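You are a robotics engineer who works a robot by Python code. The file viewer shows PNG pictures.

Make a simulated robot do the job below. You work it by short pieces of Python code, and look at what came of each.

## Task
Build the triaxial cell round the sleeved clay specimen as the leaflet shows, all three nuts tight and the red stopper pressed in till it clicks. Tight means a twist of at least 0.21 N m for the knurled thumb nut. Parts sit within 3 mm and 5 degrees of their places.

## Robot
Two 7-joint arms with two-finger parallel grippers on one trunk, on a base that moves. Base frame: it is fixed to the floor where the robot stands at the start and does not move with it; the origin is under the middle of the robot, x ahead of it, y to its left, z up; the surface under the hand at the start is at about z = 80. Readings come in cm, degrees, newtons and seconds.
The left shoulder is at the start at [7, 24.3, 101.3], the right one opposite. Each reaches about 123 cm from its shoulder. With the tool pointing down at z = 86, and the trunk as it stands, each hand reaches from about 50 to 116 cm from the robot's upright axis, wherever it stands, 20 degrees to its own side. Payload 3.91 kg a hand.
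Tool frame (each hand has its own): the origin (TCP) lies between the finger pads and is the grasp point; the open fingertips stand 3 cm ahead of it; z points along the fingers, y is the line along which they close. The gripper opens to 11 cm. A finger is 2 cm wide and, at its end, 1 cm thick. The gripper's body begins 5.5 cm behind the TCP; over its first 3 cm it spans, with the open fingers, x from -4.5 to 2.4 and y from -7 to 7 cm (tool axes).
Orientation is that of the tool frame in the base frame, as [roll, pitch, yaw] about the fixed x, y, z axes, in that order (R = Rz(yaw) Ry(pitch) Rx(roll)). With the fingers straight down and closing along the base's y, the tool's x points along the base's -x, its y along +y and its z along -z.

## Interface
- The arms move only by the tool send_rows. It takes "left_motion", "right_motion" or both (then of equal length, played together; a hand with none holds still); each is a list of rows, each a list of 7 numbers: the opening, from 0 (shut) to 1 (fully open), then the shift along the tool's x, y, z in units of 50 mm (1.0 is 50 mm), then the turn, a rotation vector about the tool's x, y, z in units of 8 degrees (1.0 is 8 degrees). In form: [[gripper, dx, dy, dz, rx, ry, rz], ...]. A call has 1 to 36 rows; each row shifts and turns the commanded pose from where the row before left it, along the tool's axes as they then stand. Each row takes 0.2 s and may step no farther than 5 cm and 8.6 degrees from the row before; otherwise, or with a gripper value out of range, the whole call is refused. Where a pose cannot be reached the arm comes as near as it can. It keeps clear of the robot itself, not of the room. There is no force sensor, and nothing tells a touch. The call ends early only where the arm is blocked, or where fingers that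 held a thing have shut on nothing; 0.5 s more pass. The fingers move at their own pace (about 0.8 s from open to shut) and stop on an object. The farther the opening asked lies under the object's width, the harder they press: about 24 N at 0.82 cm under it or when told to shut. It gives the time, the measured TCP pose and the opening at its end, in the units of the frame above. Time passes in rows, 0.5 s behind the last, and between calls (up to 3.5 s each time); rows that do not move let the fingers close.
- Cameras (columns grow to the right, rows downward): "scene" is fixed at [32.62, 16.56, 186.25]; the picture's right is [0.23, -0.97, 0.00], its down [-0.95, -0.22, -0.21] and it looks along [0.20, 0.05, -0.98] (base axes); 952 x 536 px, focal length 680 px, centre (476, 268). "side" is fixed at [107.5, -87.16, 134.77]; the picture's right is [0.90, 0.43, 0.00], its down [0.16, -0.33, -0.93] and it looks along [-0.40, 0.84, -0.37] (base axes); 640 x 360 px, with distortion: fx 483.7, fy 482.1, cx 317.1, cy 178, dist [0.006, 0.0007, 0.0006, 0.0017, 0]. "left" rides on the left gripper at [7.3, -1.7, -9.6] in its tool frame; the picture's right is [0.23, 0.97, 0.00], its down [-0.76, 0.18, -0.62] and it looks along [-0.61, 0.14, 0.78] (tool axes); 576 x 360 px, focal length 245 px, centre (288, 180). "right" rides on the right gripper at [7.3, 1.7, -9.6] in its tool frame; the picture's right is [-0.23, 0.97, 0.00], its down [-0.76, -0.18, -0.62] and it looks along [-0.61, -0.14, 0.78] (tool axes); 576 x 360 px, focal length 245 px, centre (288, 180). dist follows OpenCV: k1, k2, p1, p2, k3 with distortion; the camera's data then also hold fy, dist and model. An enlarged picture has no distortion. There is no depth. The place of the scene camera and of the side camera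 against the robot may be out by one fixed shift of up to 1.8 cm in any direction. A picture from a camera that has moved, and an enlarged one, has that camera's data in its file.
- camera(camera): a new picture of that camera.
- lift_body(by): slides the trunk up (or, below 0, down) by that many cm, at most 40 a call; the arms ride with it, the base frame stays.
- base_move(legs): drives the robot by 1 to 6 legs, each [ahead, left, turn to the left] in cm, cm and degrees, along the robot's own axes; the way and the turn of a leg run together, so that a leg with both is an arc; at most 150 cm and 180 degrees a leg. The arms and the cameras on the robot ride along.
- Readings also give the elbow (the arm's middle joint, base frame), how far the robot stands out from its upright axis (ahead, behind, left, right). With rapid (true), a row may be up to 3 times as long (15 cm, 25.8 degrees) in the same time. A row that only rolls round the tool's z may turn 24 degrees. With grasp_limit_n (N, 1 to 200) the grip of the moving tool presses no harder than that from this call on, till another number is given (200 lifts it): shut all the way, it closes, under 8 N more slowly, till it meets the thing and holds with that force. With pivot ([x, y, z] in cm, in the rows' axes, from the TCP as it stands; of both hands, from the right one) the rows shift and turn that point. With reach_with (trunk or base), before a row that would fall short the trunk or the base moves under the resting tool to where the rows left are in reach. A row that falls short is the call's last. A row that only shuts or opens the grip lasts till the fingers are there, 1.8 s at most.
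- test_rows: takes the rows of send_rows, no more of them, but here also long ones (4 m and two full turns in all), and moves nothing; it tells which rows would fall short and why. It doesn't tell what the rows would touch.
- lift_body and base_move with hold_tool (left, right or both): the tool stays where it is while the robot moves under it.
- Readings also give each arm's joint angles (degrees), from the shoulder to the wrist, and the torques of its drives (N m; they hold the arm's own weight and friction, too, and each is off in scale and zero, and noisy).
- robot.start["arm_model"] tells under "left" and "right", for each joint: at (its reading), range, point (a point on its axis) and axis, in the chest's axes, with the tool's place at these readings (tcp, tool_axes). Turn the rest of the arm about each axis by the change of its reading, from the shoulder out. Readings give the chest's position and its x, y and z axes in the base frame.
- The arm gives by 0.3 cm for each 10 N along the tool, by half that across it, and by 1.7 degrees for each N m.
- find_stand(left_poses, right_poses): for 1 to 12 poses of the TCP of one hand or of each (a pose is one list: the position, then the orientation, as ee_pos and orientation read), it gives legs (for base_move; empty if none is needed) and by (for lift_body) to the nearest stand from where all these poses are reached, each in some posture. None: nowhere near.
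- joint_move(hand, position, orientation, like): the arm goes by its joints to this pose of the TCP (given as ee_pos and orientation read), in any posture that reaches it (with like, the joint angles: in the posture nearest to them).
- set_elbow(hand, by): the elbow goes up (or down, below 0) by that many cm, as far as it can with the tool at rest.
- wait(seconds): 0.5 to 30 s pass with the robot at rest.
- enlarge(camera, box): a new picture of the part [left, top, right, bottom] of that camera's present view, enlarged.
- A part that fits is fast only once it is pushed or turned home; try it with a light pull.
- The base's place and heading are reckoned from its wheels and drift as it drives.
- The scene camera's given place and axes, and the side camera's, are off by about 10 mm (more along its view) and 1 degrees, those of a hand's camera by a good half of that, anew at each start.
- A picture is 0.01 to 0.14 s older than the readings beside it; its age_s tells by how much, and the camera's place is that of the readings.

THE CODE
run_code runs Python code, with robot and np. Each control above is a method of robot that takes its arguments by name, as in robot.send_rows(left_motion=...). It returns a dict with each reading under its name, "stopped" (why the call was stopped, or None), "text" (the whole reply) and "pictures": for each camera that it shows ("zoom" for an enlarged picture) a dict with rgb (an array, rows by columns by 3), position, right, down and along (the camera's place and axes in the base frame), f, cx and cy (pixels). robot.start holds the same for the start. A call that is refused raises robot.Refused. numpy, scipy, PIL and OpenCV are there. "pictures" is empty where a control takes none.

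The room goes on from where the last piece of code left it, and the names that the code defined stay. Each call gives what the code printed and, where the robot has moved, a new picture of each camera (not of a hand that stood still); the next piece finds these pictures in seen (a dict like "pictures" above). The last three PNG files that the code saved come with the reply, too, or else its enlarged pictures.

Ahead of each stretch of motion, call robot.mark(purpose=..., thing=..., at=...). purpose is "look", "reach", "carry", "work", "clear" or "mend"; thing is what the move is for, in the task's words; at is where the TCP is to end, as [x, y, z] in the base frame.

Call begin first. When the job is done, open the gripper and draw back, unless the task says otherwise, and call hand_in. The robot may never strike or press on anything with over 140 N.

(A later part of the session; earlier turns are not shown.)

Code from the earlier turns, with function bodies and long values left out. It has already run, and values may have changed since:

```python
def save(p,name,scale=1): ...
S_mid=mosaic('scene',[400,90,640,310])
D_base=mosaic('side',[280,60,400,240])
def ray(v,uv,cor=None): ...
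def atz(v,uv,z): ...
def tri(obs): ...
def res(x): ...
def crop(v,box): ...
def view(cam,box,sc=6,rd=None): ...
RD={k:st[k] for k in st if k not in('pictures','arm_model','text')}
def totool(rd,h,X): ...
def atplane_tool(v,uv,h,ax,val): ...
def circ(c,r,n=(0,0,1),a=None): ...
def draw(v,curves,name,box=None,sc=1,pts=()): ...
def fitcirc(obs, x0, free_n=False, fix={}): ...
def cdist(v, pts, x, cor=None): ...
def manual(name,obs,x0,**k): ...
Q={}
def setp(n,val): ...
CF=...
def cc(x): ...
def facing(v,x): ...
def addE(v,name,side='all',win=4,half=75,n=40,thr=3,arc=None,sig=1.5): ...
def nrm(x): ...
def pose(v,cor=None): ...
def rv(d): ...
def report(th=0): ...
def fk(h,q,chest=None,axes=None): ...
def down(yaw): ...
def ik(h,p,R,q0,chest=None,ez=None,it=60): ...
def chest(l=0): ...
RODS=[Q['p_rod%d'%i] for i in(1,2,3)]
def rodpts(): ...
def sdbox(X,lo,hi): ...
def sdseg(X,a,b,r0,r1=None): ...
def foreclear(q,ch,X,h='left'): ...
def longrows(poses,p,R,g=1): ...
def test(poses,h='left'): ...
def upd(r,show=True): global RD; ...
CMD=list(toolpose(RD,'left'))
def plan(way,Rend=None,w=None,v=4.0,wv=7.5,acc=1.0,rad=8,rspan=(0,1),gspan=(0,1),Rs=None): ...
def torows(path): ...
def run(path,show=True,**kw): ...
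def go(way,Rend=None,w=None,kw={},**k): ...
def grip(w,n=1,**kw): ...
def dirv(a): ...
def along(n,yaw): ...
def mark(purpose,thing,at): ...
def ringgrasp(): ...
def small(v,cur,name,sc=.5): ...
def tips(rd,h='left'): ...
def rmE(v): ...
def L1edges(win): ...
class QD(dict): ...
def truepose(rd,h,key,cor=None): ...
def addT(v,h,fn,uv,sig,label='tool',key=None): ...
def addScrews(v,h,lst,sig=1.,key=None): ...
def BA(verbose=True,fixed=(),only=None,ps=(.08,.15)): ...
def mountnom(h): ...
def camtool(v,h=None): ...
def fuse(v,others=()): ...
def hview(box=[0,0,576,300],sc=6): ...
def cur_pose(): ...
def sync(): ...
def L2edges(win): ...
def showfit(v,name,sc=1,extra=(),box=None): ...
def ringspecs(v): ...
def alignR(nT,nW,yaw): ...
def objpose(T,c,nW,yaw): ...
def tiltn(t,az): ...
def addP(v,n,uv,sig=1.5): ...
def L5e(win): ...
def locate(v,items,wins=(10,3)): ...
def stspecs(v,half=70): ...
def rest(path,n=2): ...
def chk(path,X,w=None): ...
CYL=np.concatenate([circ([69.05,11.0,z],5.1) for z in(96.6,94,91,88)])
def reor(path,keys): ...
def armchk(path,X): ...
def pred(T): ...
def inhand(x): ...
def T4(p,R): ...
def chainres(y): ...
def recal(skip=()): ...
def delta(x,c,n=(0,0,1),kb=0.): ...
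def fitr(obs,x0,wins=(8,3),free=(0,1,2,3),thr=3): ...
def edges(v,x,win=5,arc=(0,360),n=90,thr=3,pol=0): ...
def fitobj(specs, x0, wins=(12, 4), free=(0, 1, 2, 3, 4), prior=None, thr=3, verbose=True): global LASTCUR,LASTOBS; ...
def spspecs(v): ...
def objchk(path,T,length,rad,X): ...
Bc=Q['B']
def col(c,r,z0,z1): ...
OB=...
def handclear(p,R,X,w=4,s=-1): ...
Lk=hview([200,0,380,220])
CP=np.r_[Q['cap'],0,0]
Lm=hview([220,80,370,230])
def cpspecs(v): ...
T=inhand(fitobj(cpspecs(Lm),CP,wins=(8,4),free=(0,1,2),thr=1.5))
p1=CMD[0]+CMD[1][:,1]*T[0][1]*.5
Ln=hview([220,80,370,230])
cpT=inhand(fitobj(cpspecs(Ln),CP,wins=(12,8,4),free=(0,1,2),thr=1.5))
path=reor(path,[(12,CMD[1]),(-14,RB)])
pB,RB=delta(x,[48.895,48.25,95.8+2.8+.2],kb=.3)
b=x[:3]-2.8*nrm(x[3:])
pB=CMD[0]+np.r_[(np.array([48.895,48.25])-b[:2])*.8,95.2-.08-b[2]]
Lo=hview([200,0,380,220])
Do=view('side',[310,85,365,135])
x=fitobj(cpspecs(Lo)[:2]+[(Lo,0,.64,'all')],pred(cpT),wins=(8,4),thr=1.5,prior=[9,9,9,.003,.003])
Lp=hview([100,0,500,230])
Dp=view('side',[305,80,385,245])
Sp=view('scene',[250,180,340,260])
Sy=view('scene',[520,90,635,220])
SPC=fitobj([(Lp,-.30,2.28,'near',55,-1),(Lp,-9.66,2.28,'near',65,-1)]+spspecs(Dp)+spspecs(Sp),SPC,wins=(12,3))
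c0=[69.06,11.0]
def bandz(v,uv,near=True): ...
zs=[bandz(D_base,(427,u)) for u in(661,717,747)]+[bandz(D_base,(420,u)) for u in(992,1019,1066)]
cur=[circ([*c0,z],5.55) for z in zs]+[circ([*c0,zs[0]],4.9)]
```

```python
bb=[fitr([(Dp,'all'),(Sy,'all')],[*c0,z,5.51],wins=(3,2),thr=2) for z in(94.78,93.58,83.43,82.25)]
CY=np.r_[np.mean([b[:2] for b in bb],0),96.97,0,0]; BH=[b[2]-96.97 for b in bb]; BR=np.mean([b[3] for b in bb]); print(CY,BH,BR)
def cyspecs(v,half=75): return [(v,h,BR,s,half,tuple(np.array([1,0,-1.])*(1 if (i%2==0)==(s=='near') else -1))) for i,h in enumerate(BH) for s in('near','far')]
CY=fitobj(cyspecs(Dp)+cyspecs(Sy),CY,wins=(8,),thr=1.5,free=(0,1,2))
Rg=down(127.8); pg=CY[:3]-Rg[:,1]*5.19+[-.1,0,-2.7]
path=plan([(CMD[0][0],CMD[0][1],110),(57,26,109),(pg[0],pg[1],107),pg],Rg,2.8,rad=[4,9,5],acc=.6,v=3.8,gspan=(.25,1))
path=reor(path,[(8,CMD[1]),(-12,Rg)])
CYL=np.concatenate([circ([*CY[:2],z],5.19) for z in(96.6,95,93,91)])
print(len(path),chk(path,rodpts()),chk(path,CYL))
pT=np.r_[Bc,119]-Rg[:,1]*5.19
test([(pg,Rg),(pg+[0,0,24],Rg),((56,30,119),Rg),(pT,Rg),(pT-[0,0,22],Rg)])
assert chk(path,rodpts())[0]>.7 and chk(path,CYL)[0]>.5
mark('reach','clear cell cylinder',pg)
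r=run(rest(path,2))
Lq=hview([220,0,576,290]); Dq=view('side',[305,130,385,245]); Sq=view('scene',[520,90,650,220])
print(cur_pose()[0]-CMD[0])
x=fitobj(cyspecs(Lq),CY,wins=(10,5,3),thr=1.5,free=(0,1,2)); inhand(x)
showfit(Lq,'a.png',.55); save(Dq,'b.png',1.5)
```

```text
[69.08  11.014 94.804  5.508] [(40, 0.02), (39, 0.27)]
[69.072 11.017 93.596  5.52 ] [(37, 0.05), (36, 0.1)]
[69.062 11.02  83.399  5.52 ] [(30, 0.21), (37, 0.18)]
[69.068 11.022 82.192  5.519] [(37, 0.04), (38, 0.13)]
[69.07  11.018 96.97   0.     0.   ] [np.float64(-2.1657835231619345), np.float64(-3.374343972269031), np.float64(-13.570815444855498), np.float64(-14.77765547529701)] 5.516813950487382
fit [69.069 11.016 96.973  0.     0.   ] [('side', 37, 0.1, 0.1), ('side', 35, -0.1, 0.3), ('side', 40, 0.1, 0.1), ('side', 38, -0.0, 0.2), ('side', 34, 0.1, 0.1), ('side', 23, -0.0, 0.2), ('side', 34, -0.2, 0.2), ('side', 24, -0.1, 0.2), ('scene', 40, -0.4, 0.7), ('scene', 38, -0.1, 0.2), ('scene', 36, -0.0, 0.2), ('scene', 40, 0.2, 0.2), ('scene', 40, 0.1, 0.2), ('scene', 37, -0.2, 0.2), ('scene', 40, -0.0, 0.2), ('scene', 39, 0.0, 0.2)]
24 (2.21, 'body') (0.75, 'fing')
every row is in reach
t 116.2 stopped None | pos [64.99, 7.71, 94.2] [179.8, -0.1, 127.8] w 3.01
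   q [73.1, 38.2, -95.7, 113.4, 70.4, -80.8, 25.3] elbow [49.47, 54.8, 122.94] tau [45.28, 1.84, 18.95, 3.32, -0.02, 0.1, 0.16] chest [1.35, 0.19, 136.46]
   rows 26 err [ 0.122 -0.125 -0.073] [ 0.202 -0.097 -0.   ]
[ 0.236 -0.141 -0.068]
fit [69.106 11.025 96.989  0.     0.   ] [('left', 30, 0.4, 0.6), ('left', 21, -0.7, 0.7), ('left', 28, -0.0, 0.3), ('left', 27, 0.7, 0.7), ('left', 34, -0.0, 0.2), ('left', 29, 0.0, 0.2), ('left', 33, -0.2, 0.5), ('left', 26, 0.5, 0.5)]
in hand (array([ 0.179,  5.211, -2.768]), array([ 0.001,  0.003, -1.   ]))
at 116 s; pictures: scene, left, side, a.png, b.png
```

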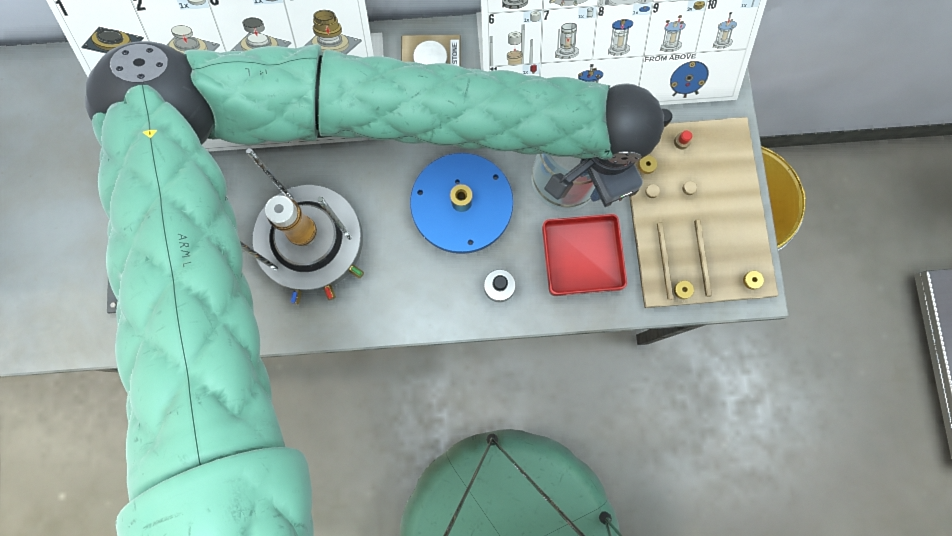

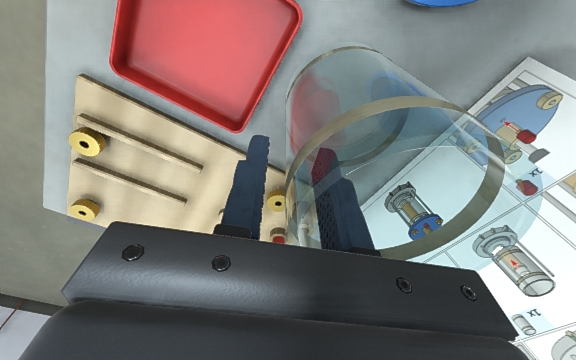

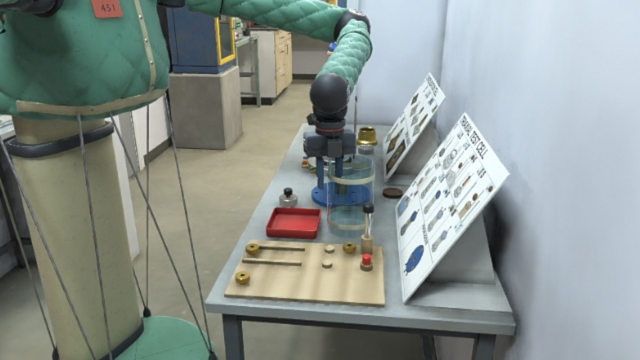

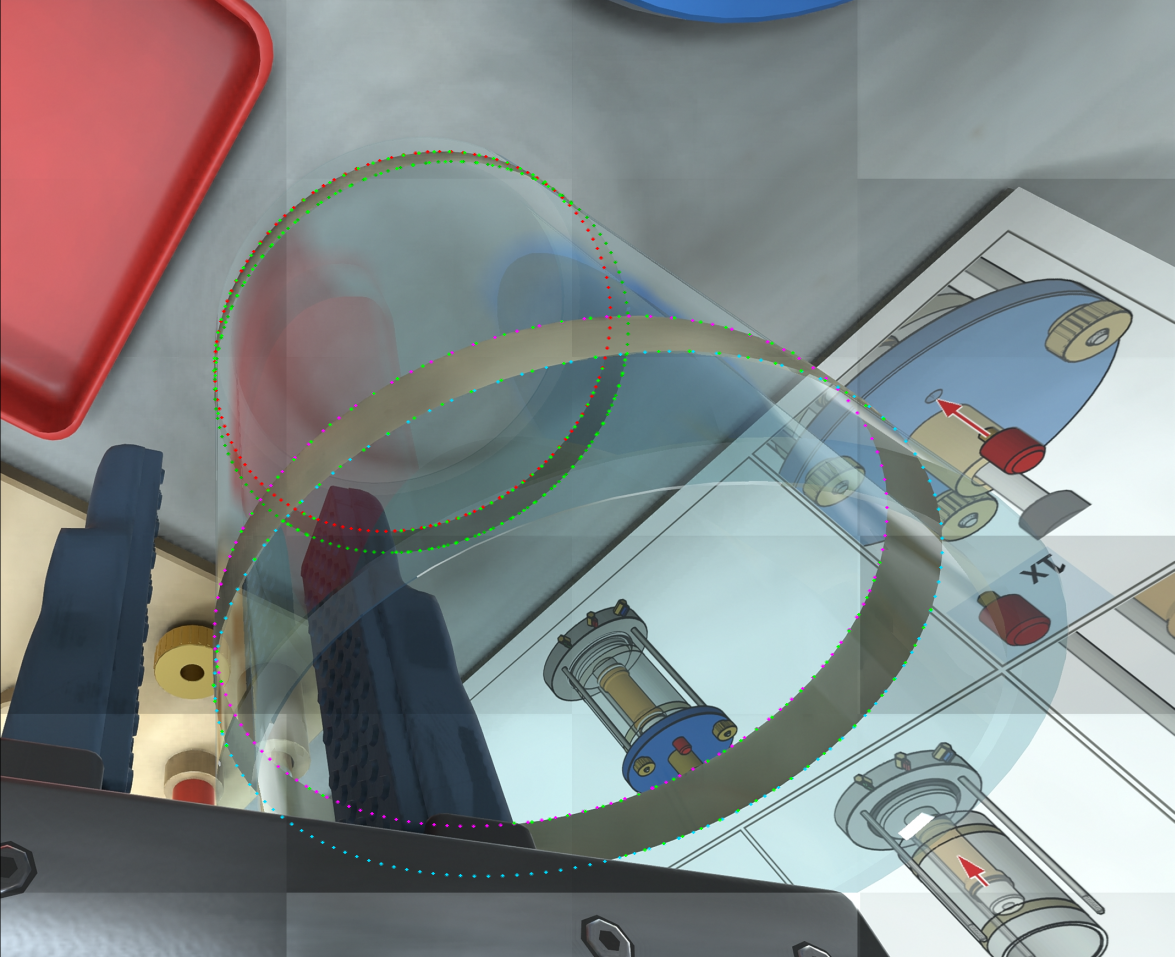

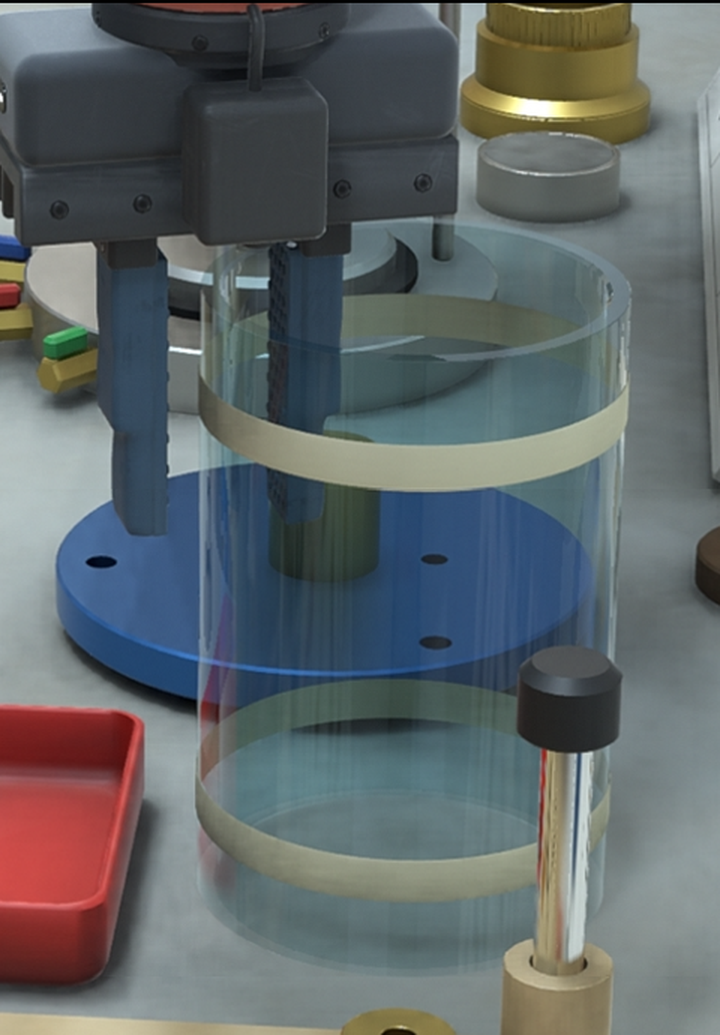

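```python
cyT=inhand(x)
r=grip(0,grasp_limit_n=200)
mark('carry','clear cell cylinder',[44.7,45.1,96.8])
r=go([CMD[0]+[0,0,3]],acc=.4)
Lr=hview([270,20,576,290]); Dr=view('side',[305,130,385,245])
print(cur_pose()[0]-CMD[0])
x=fitobj(cyspecs(Lr),pred(cyT),wins=(20,10,5,3),thr=1.5); inhand(x)
showfit(Lr,'a.png',.55); showfit(Dr,'b.png',1.5)
```

```text
in hand (array([ 0.179,  5.211, -2.768]), array([ 0.001,  0.003, -1.   ]))
t 117.0 stopped None | pos [65.02, 7.7, 94.16] [179.9, -0.1, 127.7] w 0.66
   q [73.0, 38.2, -95.7, 113.3, 70.6, -80.7, 25.2] elbow [49.47, 54.8, 122.94] tau [45.71, 2.08, 18.94, 2.69, 0.23, -0.3, 0.08] chest [1.36, 0.19, 136.46]
   rows 1 err [ 0.152 -0.135 -0.113] [ 0.14  -0.018 -0.1  ]
t 118.6 stopped None | pos [64.93, 7.8, 97.38] [-179.8, 0.0, 127.8] w 0.66
   q [75.3, 38.9, -94.7, 115.2, 73.1, -82.2, 25.7] elbow [49.97, 55.25, 125.04] tau [47.77, 1.76, 20.58, 3.99, -0.17, -0.08, 0.06] chest [1.49, 0.15, 136.34]
   rows 6 err [ 0.062 -0.035  0.107] [-0.123  0.158  0.   ]
[ 0.124 -0.104  0.148]
fit [ 69.071  10.901 100.236   0.001   0.004] [('left', 25, 0.1, 0.2), ('left', 20, -0.9, 0.9), ('left', 25, -0.2, 0.3), ('left', 30, 0.5, 0.5), ('left', 34, 0.0, 0.3), ('left', 32, -0.0, 0.1), ('left', 32, 0.2, 0.3), ('left', 30, 0.2, 0.2)]
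in hand (array([-0.001,  5.155, -2.833]), array([ 0.002, -0.   , -1.   ]))
at 119 s; pictures: scene, left, side, a.png, b.png
```

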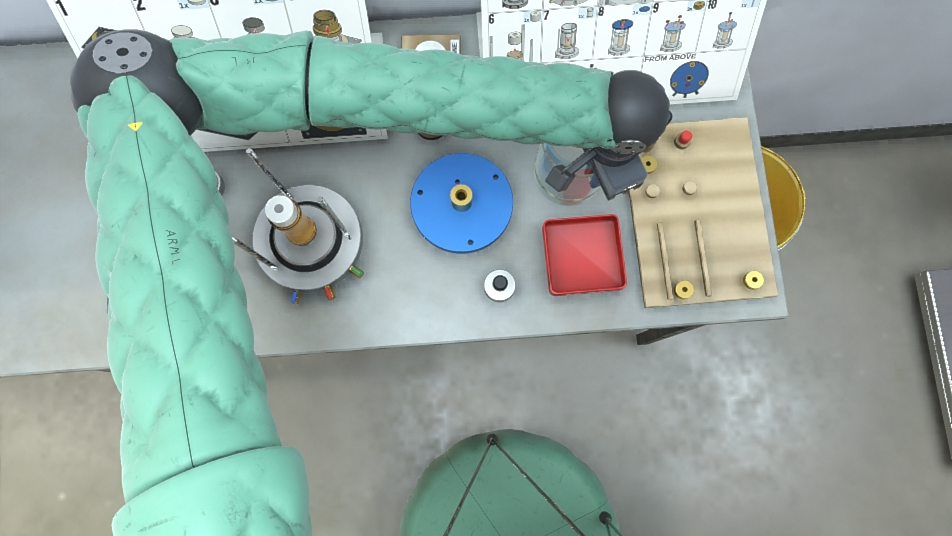

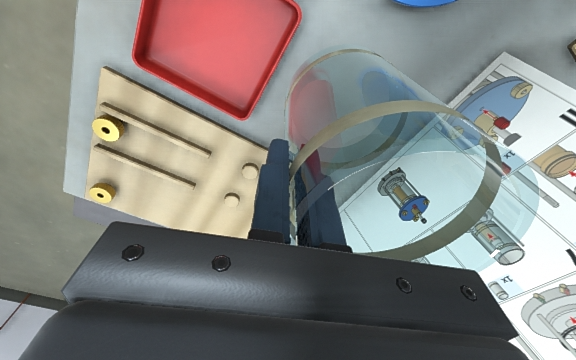

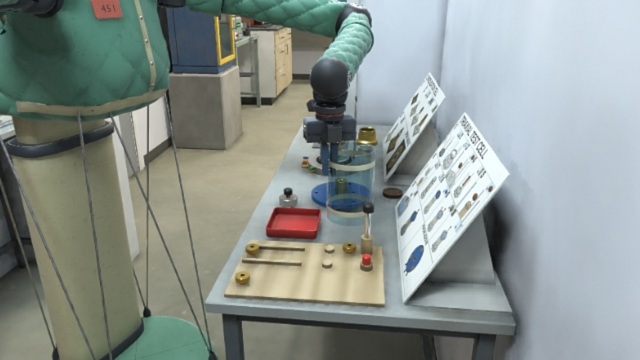

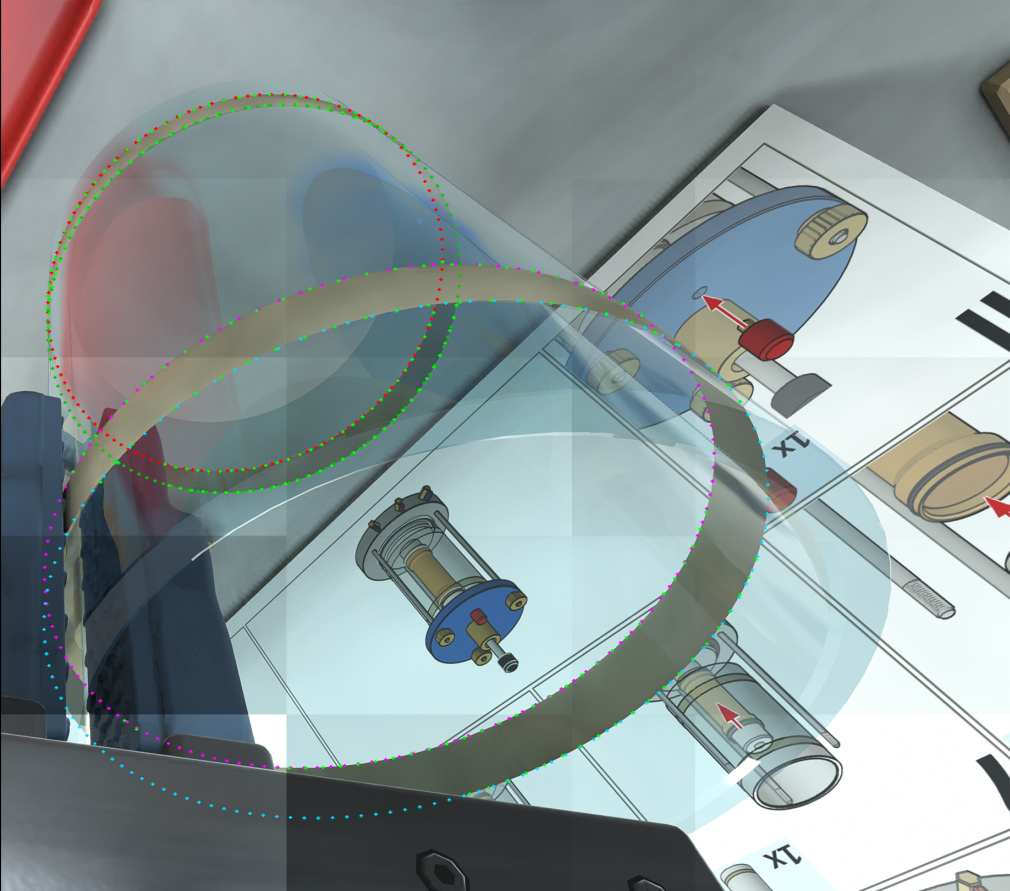

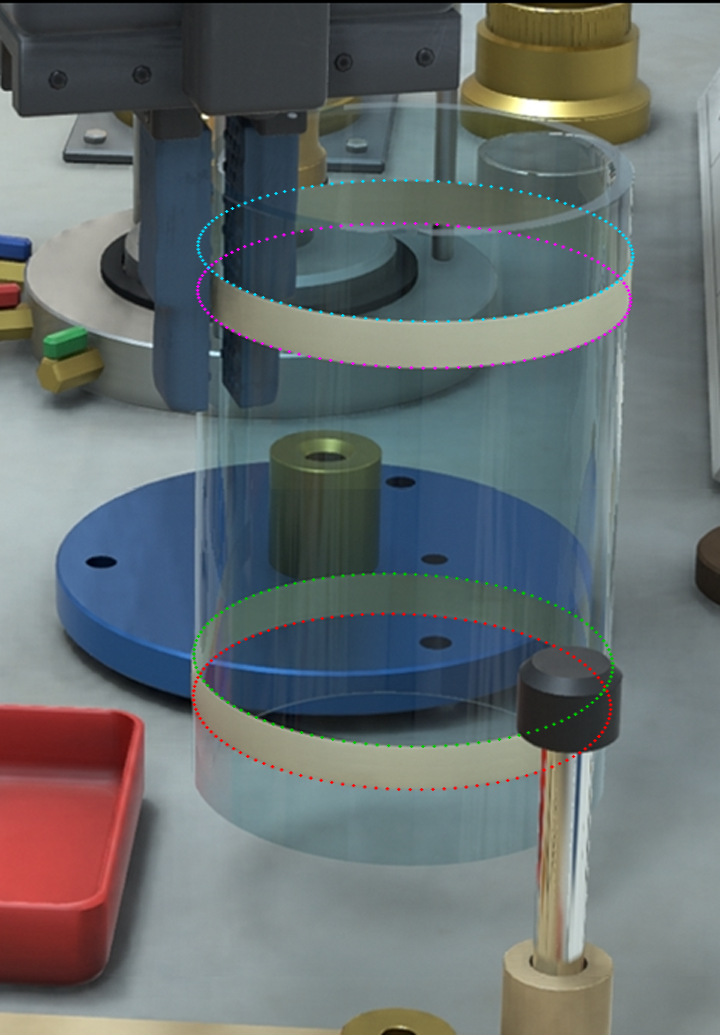

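```python
cyT=inhand(x)
pA,RA=objpose(cyT,[Bc[0]-.1,Bc[1],103+1.2+16.8],[0,0,1],127.8)
path=plan([CMD[0]+[-1,2,14],(55,30,121.5),(pA[0],pA[1],121),pA],RA,rad=[10,10,2.5],acc=.5,v=3.4)
print(len(path),min(np.min(np.maximum(np.linalg.norm(np.array(RODS)[:,:2]-(p+R@cyT[0])[:2],axis=1)-5.9,(p+R@cyT[0])[2]-16.8-103)) for p,R,g in path))
r=run(path)
Ls=hview([200,0,576,290]); Ds=view('side',[305,35,370,130])
print(cur_pose()[0]-CMD[0])
x=fitobj(cyspecs(Ls),pred(cyT),wins=(12,5,3),thr=1.5); inhand(x); b=x[:3]-16.8*nrm(x[3:]); print(b,Bc)
showfit(Ds,'c.png',1.5)
assert np.linalg.norm(b[:2]-Bc)<.4 and np.linalg.norm(x[3:])<.015
pB,RB=objpose(cyT,[Bc[0]-.05,Bc[1],83.8+.6+16.8],[0,0,1],127.8)
path=plan([pB],RB,v=2.2,acc=.4); print(chk(path,rodpts(),.7))
r=run(rest(path,2))
Lt=hview([200,0,576,290]); Dt2=view('side',[300,75,370,180]); St2=view('scene',[225,150,380,300])
print(cur_pose()[0]-CMD[0])
x=fitobj(cyspecs(Dt2)+cyspecs(St2),pred(cyT),wins=(15,8),thr=1.5); inhand(x); b=x[:3]-16.8*nrm(x[3:]); print(b,Bc)
showfit(Dt2,'a.png',2); showfit(St2,'b.png',1.3)
```

```text
in hand (array([-0.001,  5.155, -2.833]), array([ 0.002, -0.   , -1.   ]))
24 1.2000000000000028
t 124.4 stopped None | pos [44.55, 45.05, 118.27] [179.9, -0.1, 127.8] w 0.66
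   q [84.4, 94.2, -82.4, 141.1, 91.3, -90.8, -5.3] elbow [6.8, 78.49, 136.97] tau [17.64, 2.75, 17.86, -2.48, -0.19, -0.11, 0.23] chest [0.97, 0.34, 136.3]
   rows 24 err [-0.097 -0.059  0.102] [ 0.055 -0.09  -0.   ]
[-0.011 -0.21   0.109]
fit [ 48.707  48.062 121.114  -0.002  -0.   ] [('left', 26, 0.0, 0.4), ('left', 20, -0.7, 0.7), ('left', 27, -0.1, 0.3), ('left', 29, 0.5, 0.5), ('left', 30, -0.1, 0.4), ('left', 18, -0.2, 0.2), ('left', 30, 0.4, 0.4), ('left', 18, 0.3, 0.3)]
in hand (array([-0.001,  5.16 , -2.829]), array([ 0.002, -0.   , -1.   ]))
[ 48.741  48.062 104.314] [48.825 48.263]
(1.57, 'box')
t 127.9 stopped None | pos [44.78, 45.11, 98.35] [179.9, -0.1, 127.8] w 0.66
   q [66.8, 89.7, -93.4, 136.1, 69.5, -71.9, -2.5] elbow [10.57, 78.34, 134.68] tau [19.94, 14.97, 17.44, 3.67, -0.15, 0.05, 0.16] chest [0.99, 0.34, 136.3]
   rows 17 err [ 0.083  0.001 -0.018] [ 0.055 -0.09  -0.   ]
[ 0.063 -0.071 -0.034]
fit [ 48.807  48.219 101.239  -0.001   0.   ] [('side', 35, -0.0, 0.3), ('side', 21, -0.2, 0.2), ('side', 35, 0.2, 0.2), ('side', 15, 0.3, 0.3), ('side', 27, -0.3, 0.3), ('side', 7, -0.0, 0.0), ('side', 38, -0.0, 0.2), ('side', 15, 0.0, 0.2), ('scene', 20, -1.2, 1.2), ('scene', 11, -0.2, 0.2), ('scene', 15, 0.5, 0.5), ('scene', 11, 0.0, 0.0), ('scene', 23, -0.0, 0.2), ('scene', 13, -0.3, 0.3), ('scene', 21, -0.0, 0.2), ('scene', 12, 0.2, 0.2)]
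in hand (array([ 0.03 ,  5.154, -2.895]), array([ 0.002,  0.001, -1.   ]))
[48.822 48.215 84.439] [48.825 48.263]
at 128 s; pictures: scene, left, side, c.png, a.png, b.png
```

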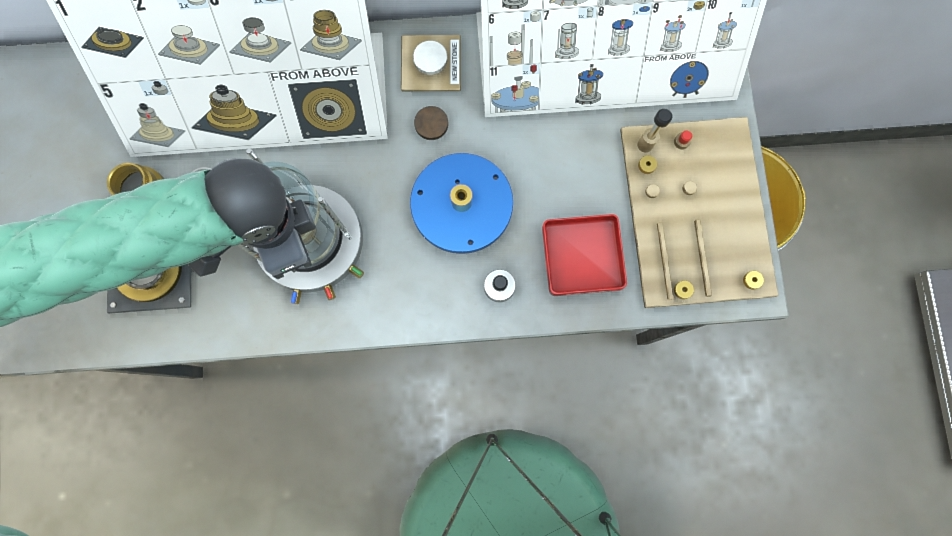

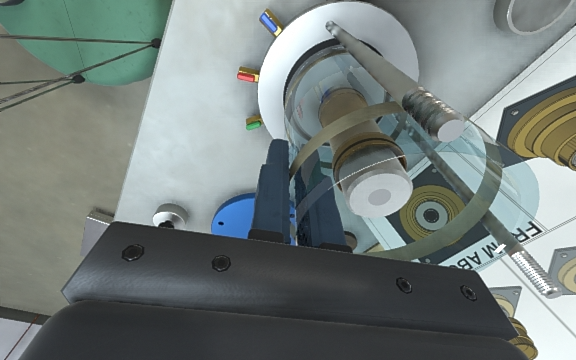

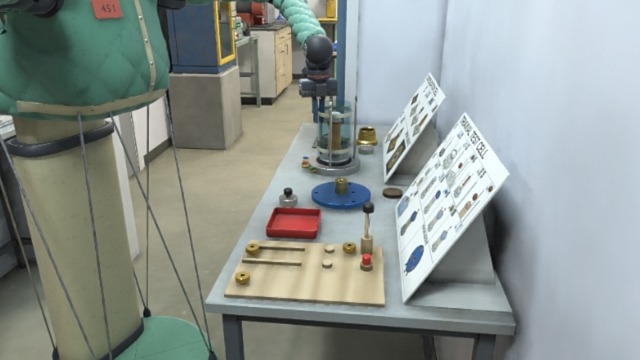

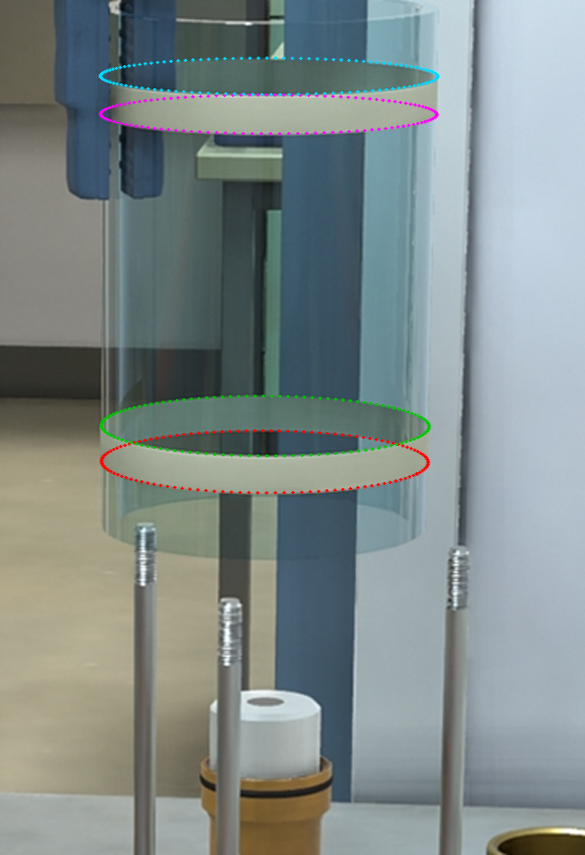

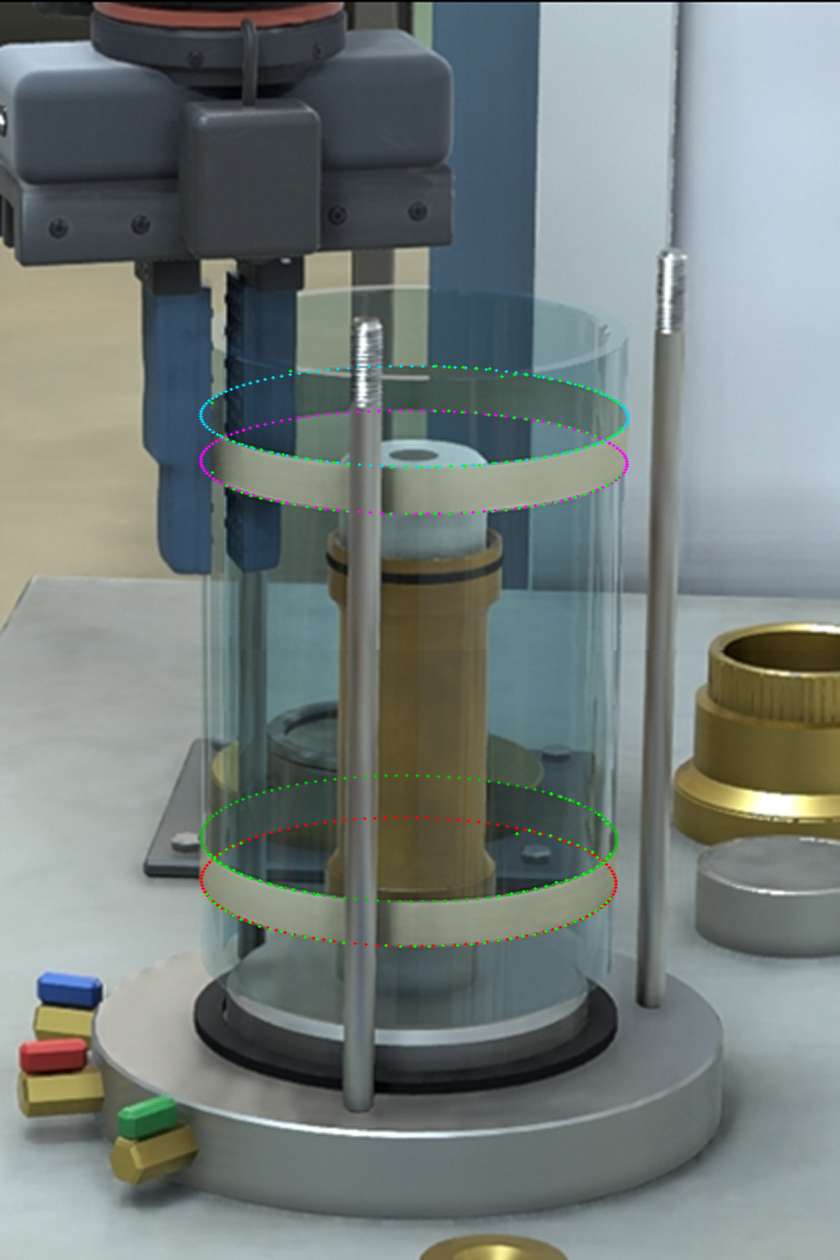

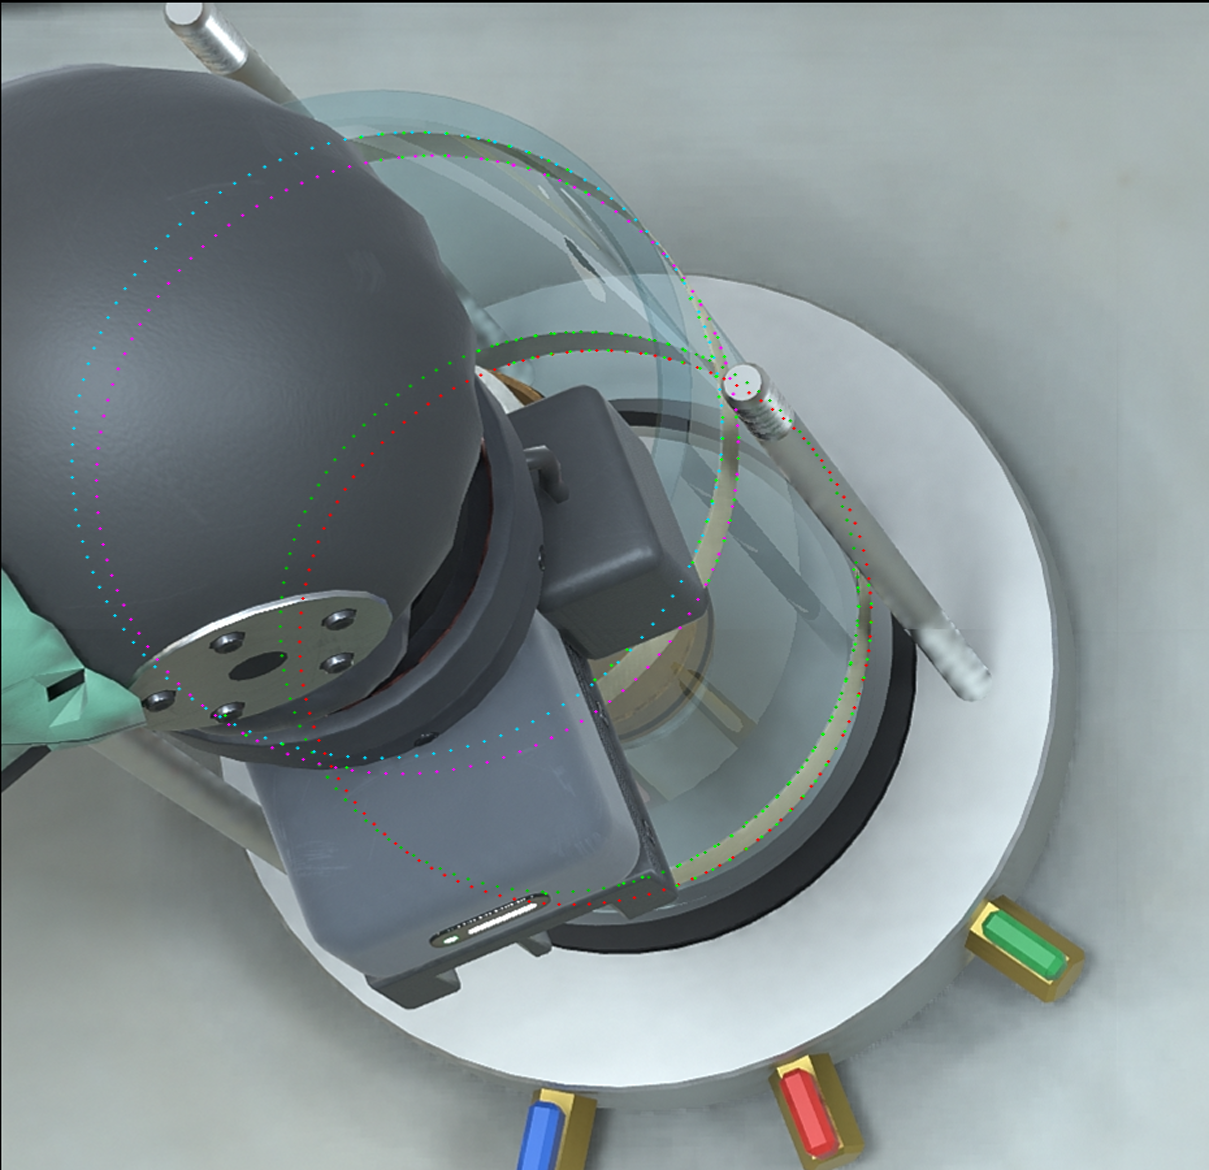

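```python
pB=CMD[0]+[0,.03,82.75-.15-b[2]]
r=run(rest(plan([pB],None,v=.35,acc=.15),1))
Dt2=view('side',[300,75,370,180]); St2=view('scene',[225,150,380,300])
print(cur_pose()[0]-CMD[0])
x=fitobj(cyspecs(Dt2)+cyspecs(St2),pred(cyT),wins=(15,8),thr=1.5); inhand(x); b=x[:3]-16.8*nrm(x[3:]); print(b,Bc)
showfit(Dt2,'a.png',2)
```

```text
t 129.8 stopped None | pos [44.85, 45.03, 96.87] [179.8, -0.1, 127.9] w 0.66
   q [65.5, 88.8, -93.9, 135.2, 68.0, -70.8, -1.9] elbow [11.27, 78.02, 134.09] tau [17.05, 12.85, 14.17, 1.74, -0.03, 0.48, 0.18] chest [0.99, 0.37, 136.23]
   rows 9 err [ 0.153 -0.109  0.341] [ 0.116 -0.169  0.1  ]
[ 0.11  -0.144  0.345]
fit [48.843 48.132 99.792 -0.001 -0.003] [('side', 35, -0.0, 0.2), ('side', 21, -0.3, 0.3), ('side', 35, 0.2, 0.2), ('side', 15, 0.5, 0.5), ('side', 38, -0.0, 0.0), ('side', 15, -0.0, 0.2), ('side', 38, -0.0, 0.0), ('side', 16, 0.1, 0.2), ('scene', 15, -1.3, 1.3), ('scene', 11, -0.2, 0.2), ('scene', 15, 0.7, 0.7), ('scene', 11, 0.3, 0.3), ('scene', 19, 0.0, 0.2), ('scene', 11, -0.0, 0.3), ('scene', 20, 0.0, 0.2), ('scene', 13, 0.5, 0.5)]
in hand (array([-0.002,  5.122, -2.9  ]), array([ 0.   ,  0.001, -1.   ]))
[48.86  48.182 82.992] [48.825 48.263]
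at 130 s; pictures: scene, left, side, a.png
```

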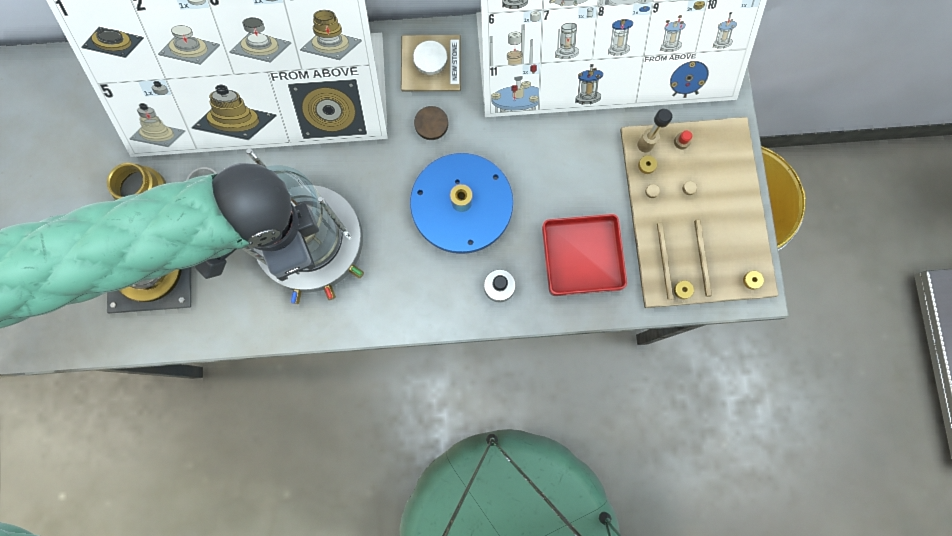

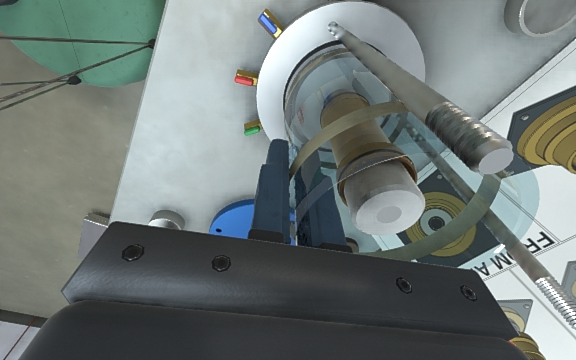

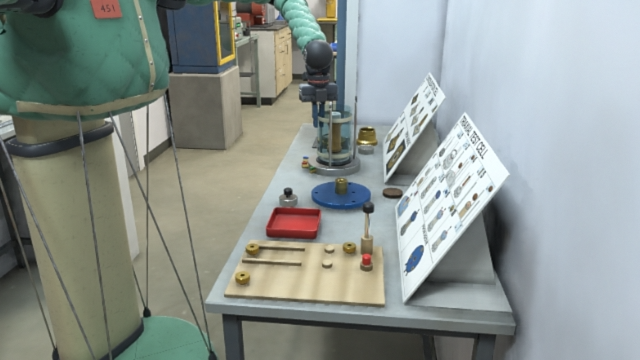

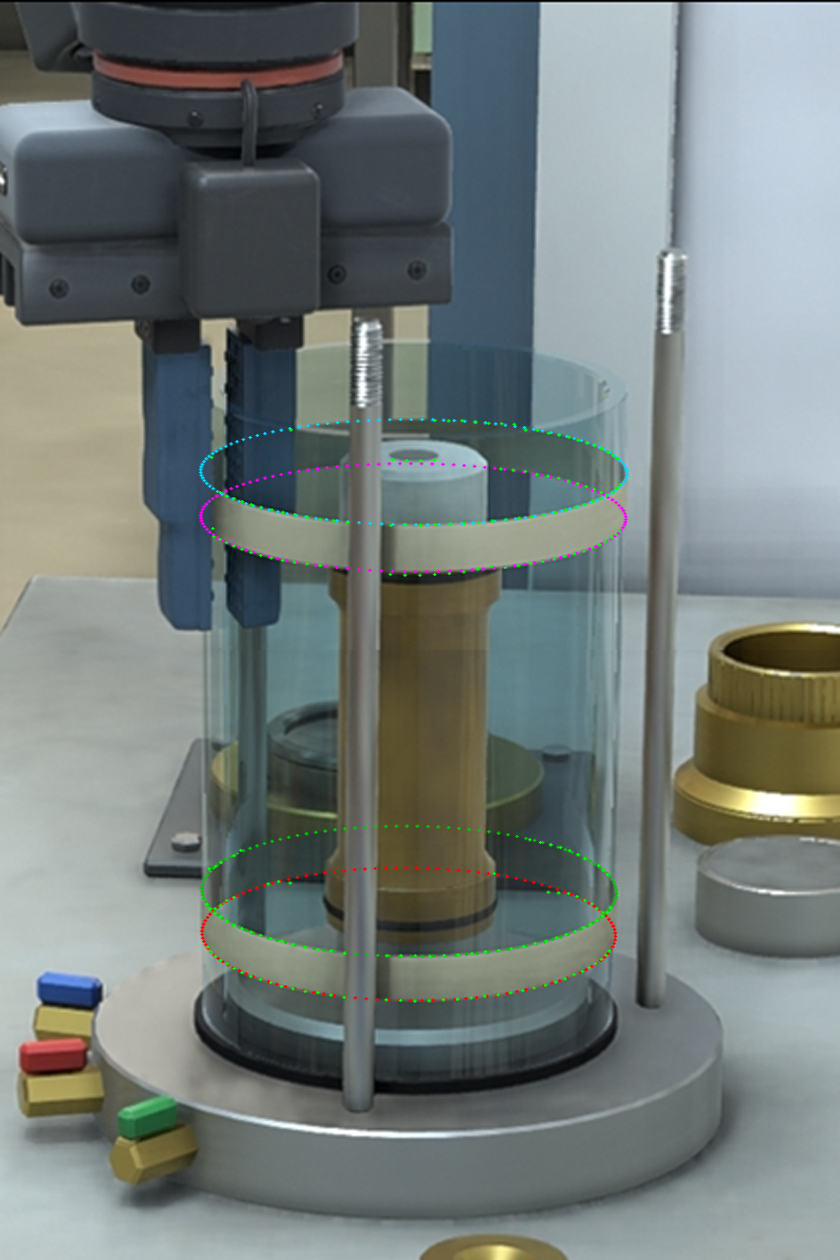

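```python
mark('clear','clear cell cylinder',[CMD[0][0],CMD[0][1],108])
p1=CMD[0]+[.03,-.03,.2]
r=run([(p1,CMD[1],0),(p1,CMD[1],2.1/11)])
Du=view('side',[300,75,380,215]); Su=view('scene',[215,140,380,300]); Sm=view('scene',[400,140,525,265]); Lu=hview([150,0,576,330])
CYC=fitobj(cyspecs(Du)+cyspecs(Su),x,wins=(15,8),thr=1.5); print(CYC[:3]-17*nrm(CYC[3:]))
setp('p_H1',atz(S_mid,(121,614),Q['p_H2'][2])); CF['H1']=lambda q:np.r_[q['p_H1'],q['holer'][0],0,0]
for v in(Sm,Du):
    for n in('H1','H2','H3','vent'): addE(v,n,win=3)
setp('rodr',[.3])
for i in(1,2,3): CF['rod%d'%i]=lambda q,i=i:np.r_[q['p_rod%d'%i],q['rodr'],0,0]
draw(Lk if 0 else Lp,[cc(CF['rod%d'%i](Q)) for i in(1,3)],'a.png',box=[80,650,500,900],sc=2.5)
draw(Lp,[cc(CF['rod%d'%i](Q)) for i in(1,3)],'b.png',box=[2000,1000,2400,1260],sc=2.5)
pt=fitr([(Sm,'all'),(Du,'near',80)],[60.55,26.15,81.95,8.1],wins=(5,2))
bt=fitr([(Sm,'all'),(Du,'all')],[60.55,26.15,85.5,1.68],wins=(6,2))
bi=fitr([(Sm,'all'),(Du,'all')],[*bt[:3],.92],wins=(3,2),free=(3,))
bh=fitr([(Sm,'all')],[*bt[:2],bt[2]-.3,.62],wins=(3,2),free=(2,3))
draw(Du,[cc(pt),cc(bt),cc(bi),circ([*pt[:2],pt[2]-1.4],8.2)]+[cc(CF[n](Q)) for n in('H1','H2','H3','vent')],'c.png',box=[40,580,460,840],sc=3)
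```

```text
t 130.7 stopped None | pos [44.8, 44.98, 96.77] [179.9, -0.1, 127.9] w 2.15
   q [65.4, 88.7, -93.9, 135.2, 68.0, -70.7, -1.8] elbow [11.21, 78.15, 133.97] tau [19.24, 15.52, 15.32, 2.8, 0.01, 0.08, 0.13] chest [1.08, 0.4, 136.18]
   rows 2 err [ 0.073 -0.129  0.041] [ 0.055 -0.09   0.1  ]
fit [48.87  48.193 99.779  0.     0.001] [('side', 38, 0.0, 0.2), ('side', 21, -0.0, 0.3), ('side', 34, 0.0, 0.3), ('side', 17, 0.2, 0.2), ('side', 37, 0.0, 0.0), ('side', 15, -0.3, 0.3), ('side', 37, 0.0, 0.2), ('side', 17, -0.0, 0.2), ('scene', 14, -1.0, 1.0), ('scene', 11, -0.0, 0.2), ('scene', 12, 0.5, 0.5), ('scene', 11, 0.5, 0.5), ('scene', 19, 0.0, 0.0), ('scene', 11, -0.3, 0.3), ('scene', 21, 0.0, 0.2), ('scene', 12, 0.5, 0.5)]
[48.865 48.182 82.779]
[60.568 26.191 81.759  8.131] [(40, 0.32), (35, 0.49)]
[60.513 26.175 85.459  1.677] [(40, 0.07), (38, 0.6)]
[60.513 26.175 85.459  0.934] [(40, 0.01), (38, 0.93)]
[60.513 26.175 85.16   0.629] [(40, 0.01)]
at 131 s; pictures: scene, left, side, a.png, b.png, c.png
```

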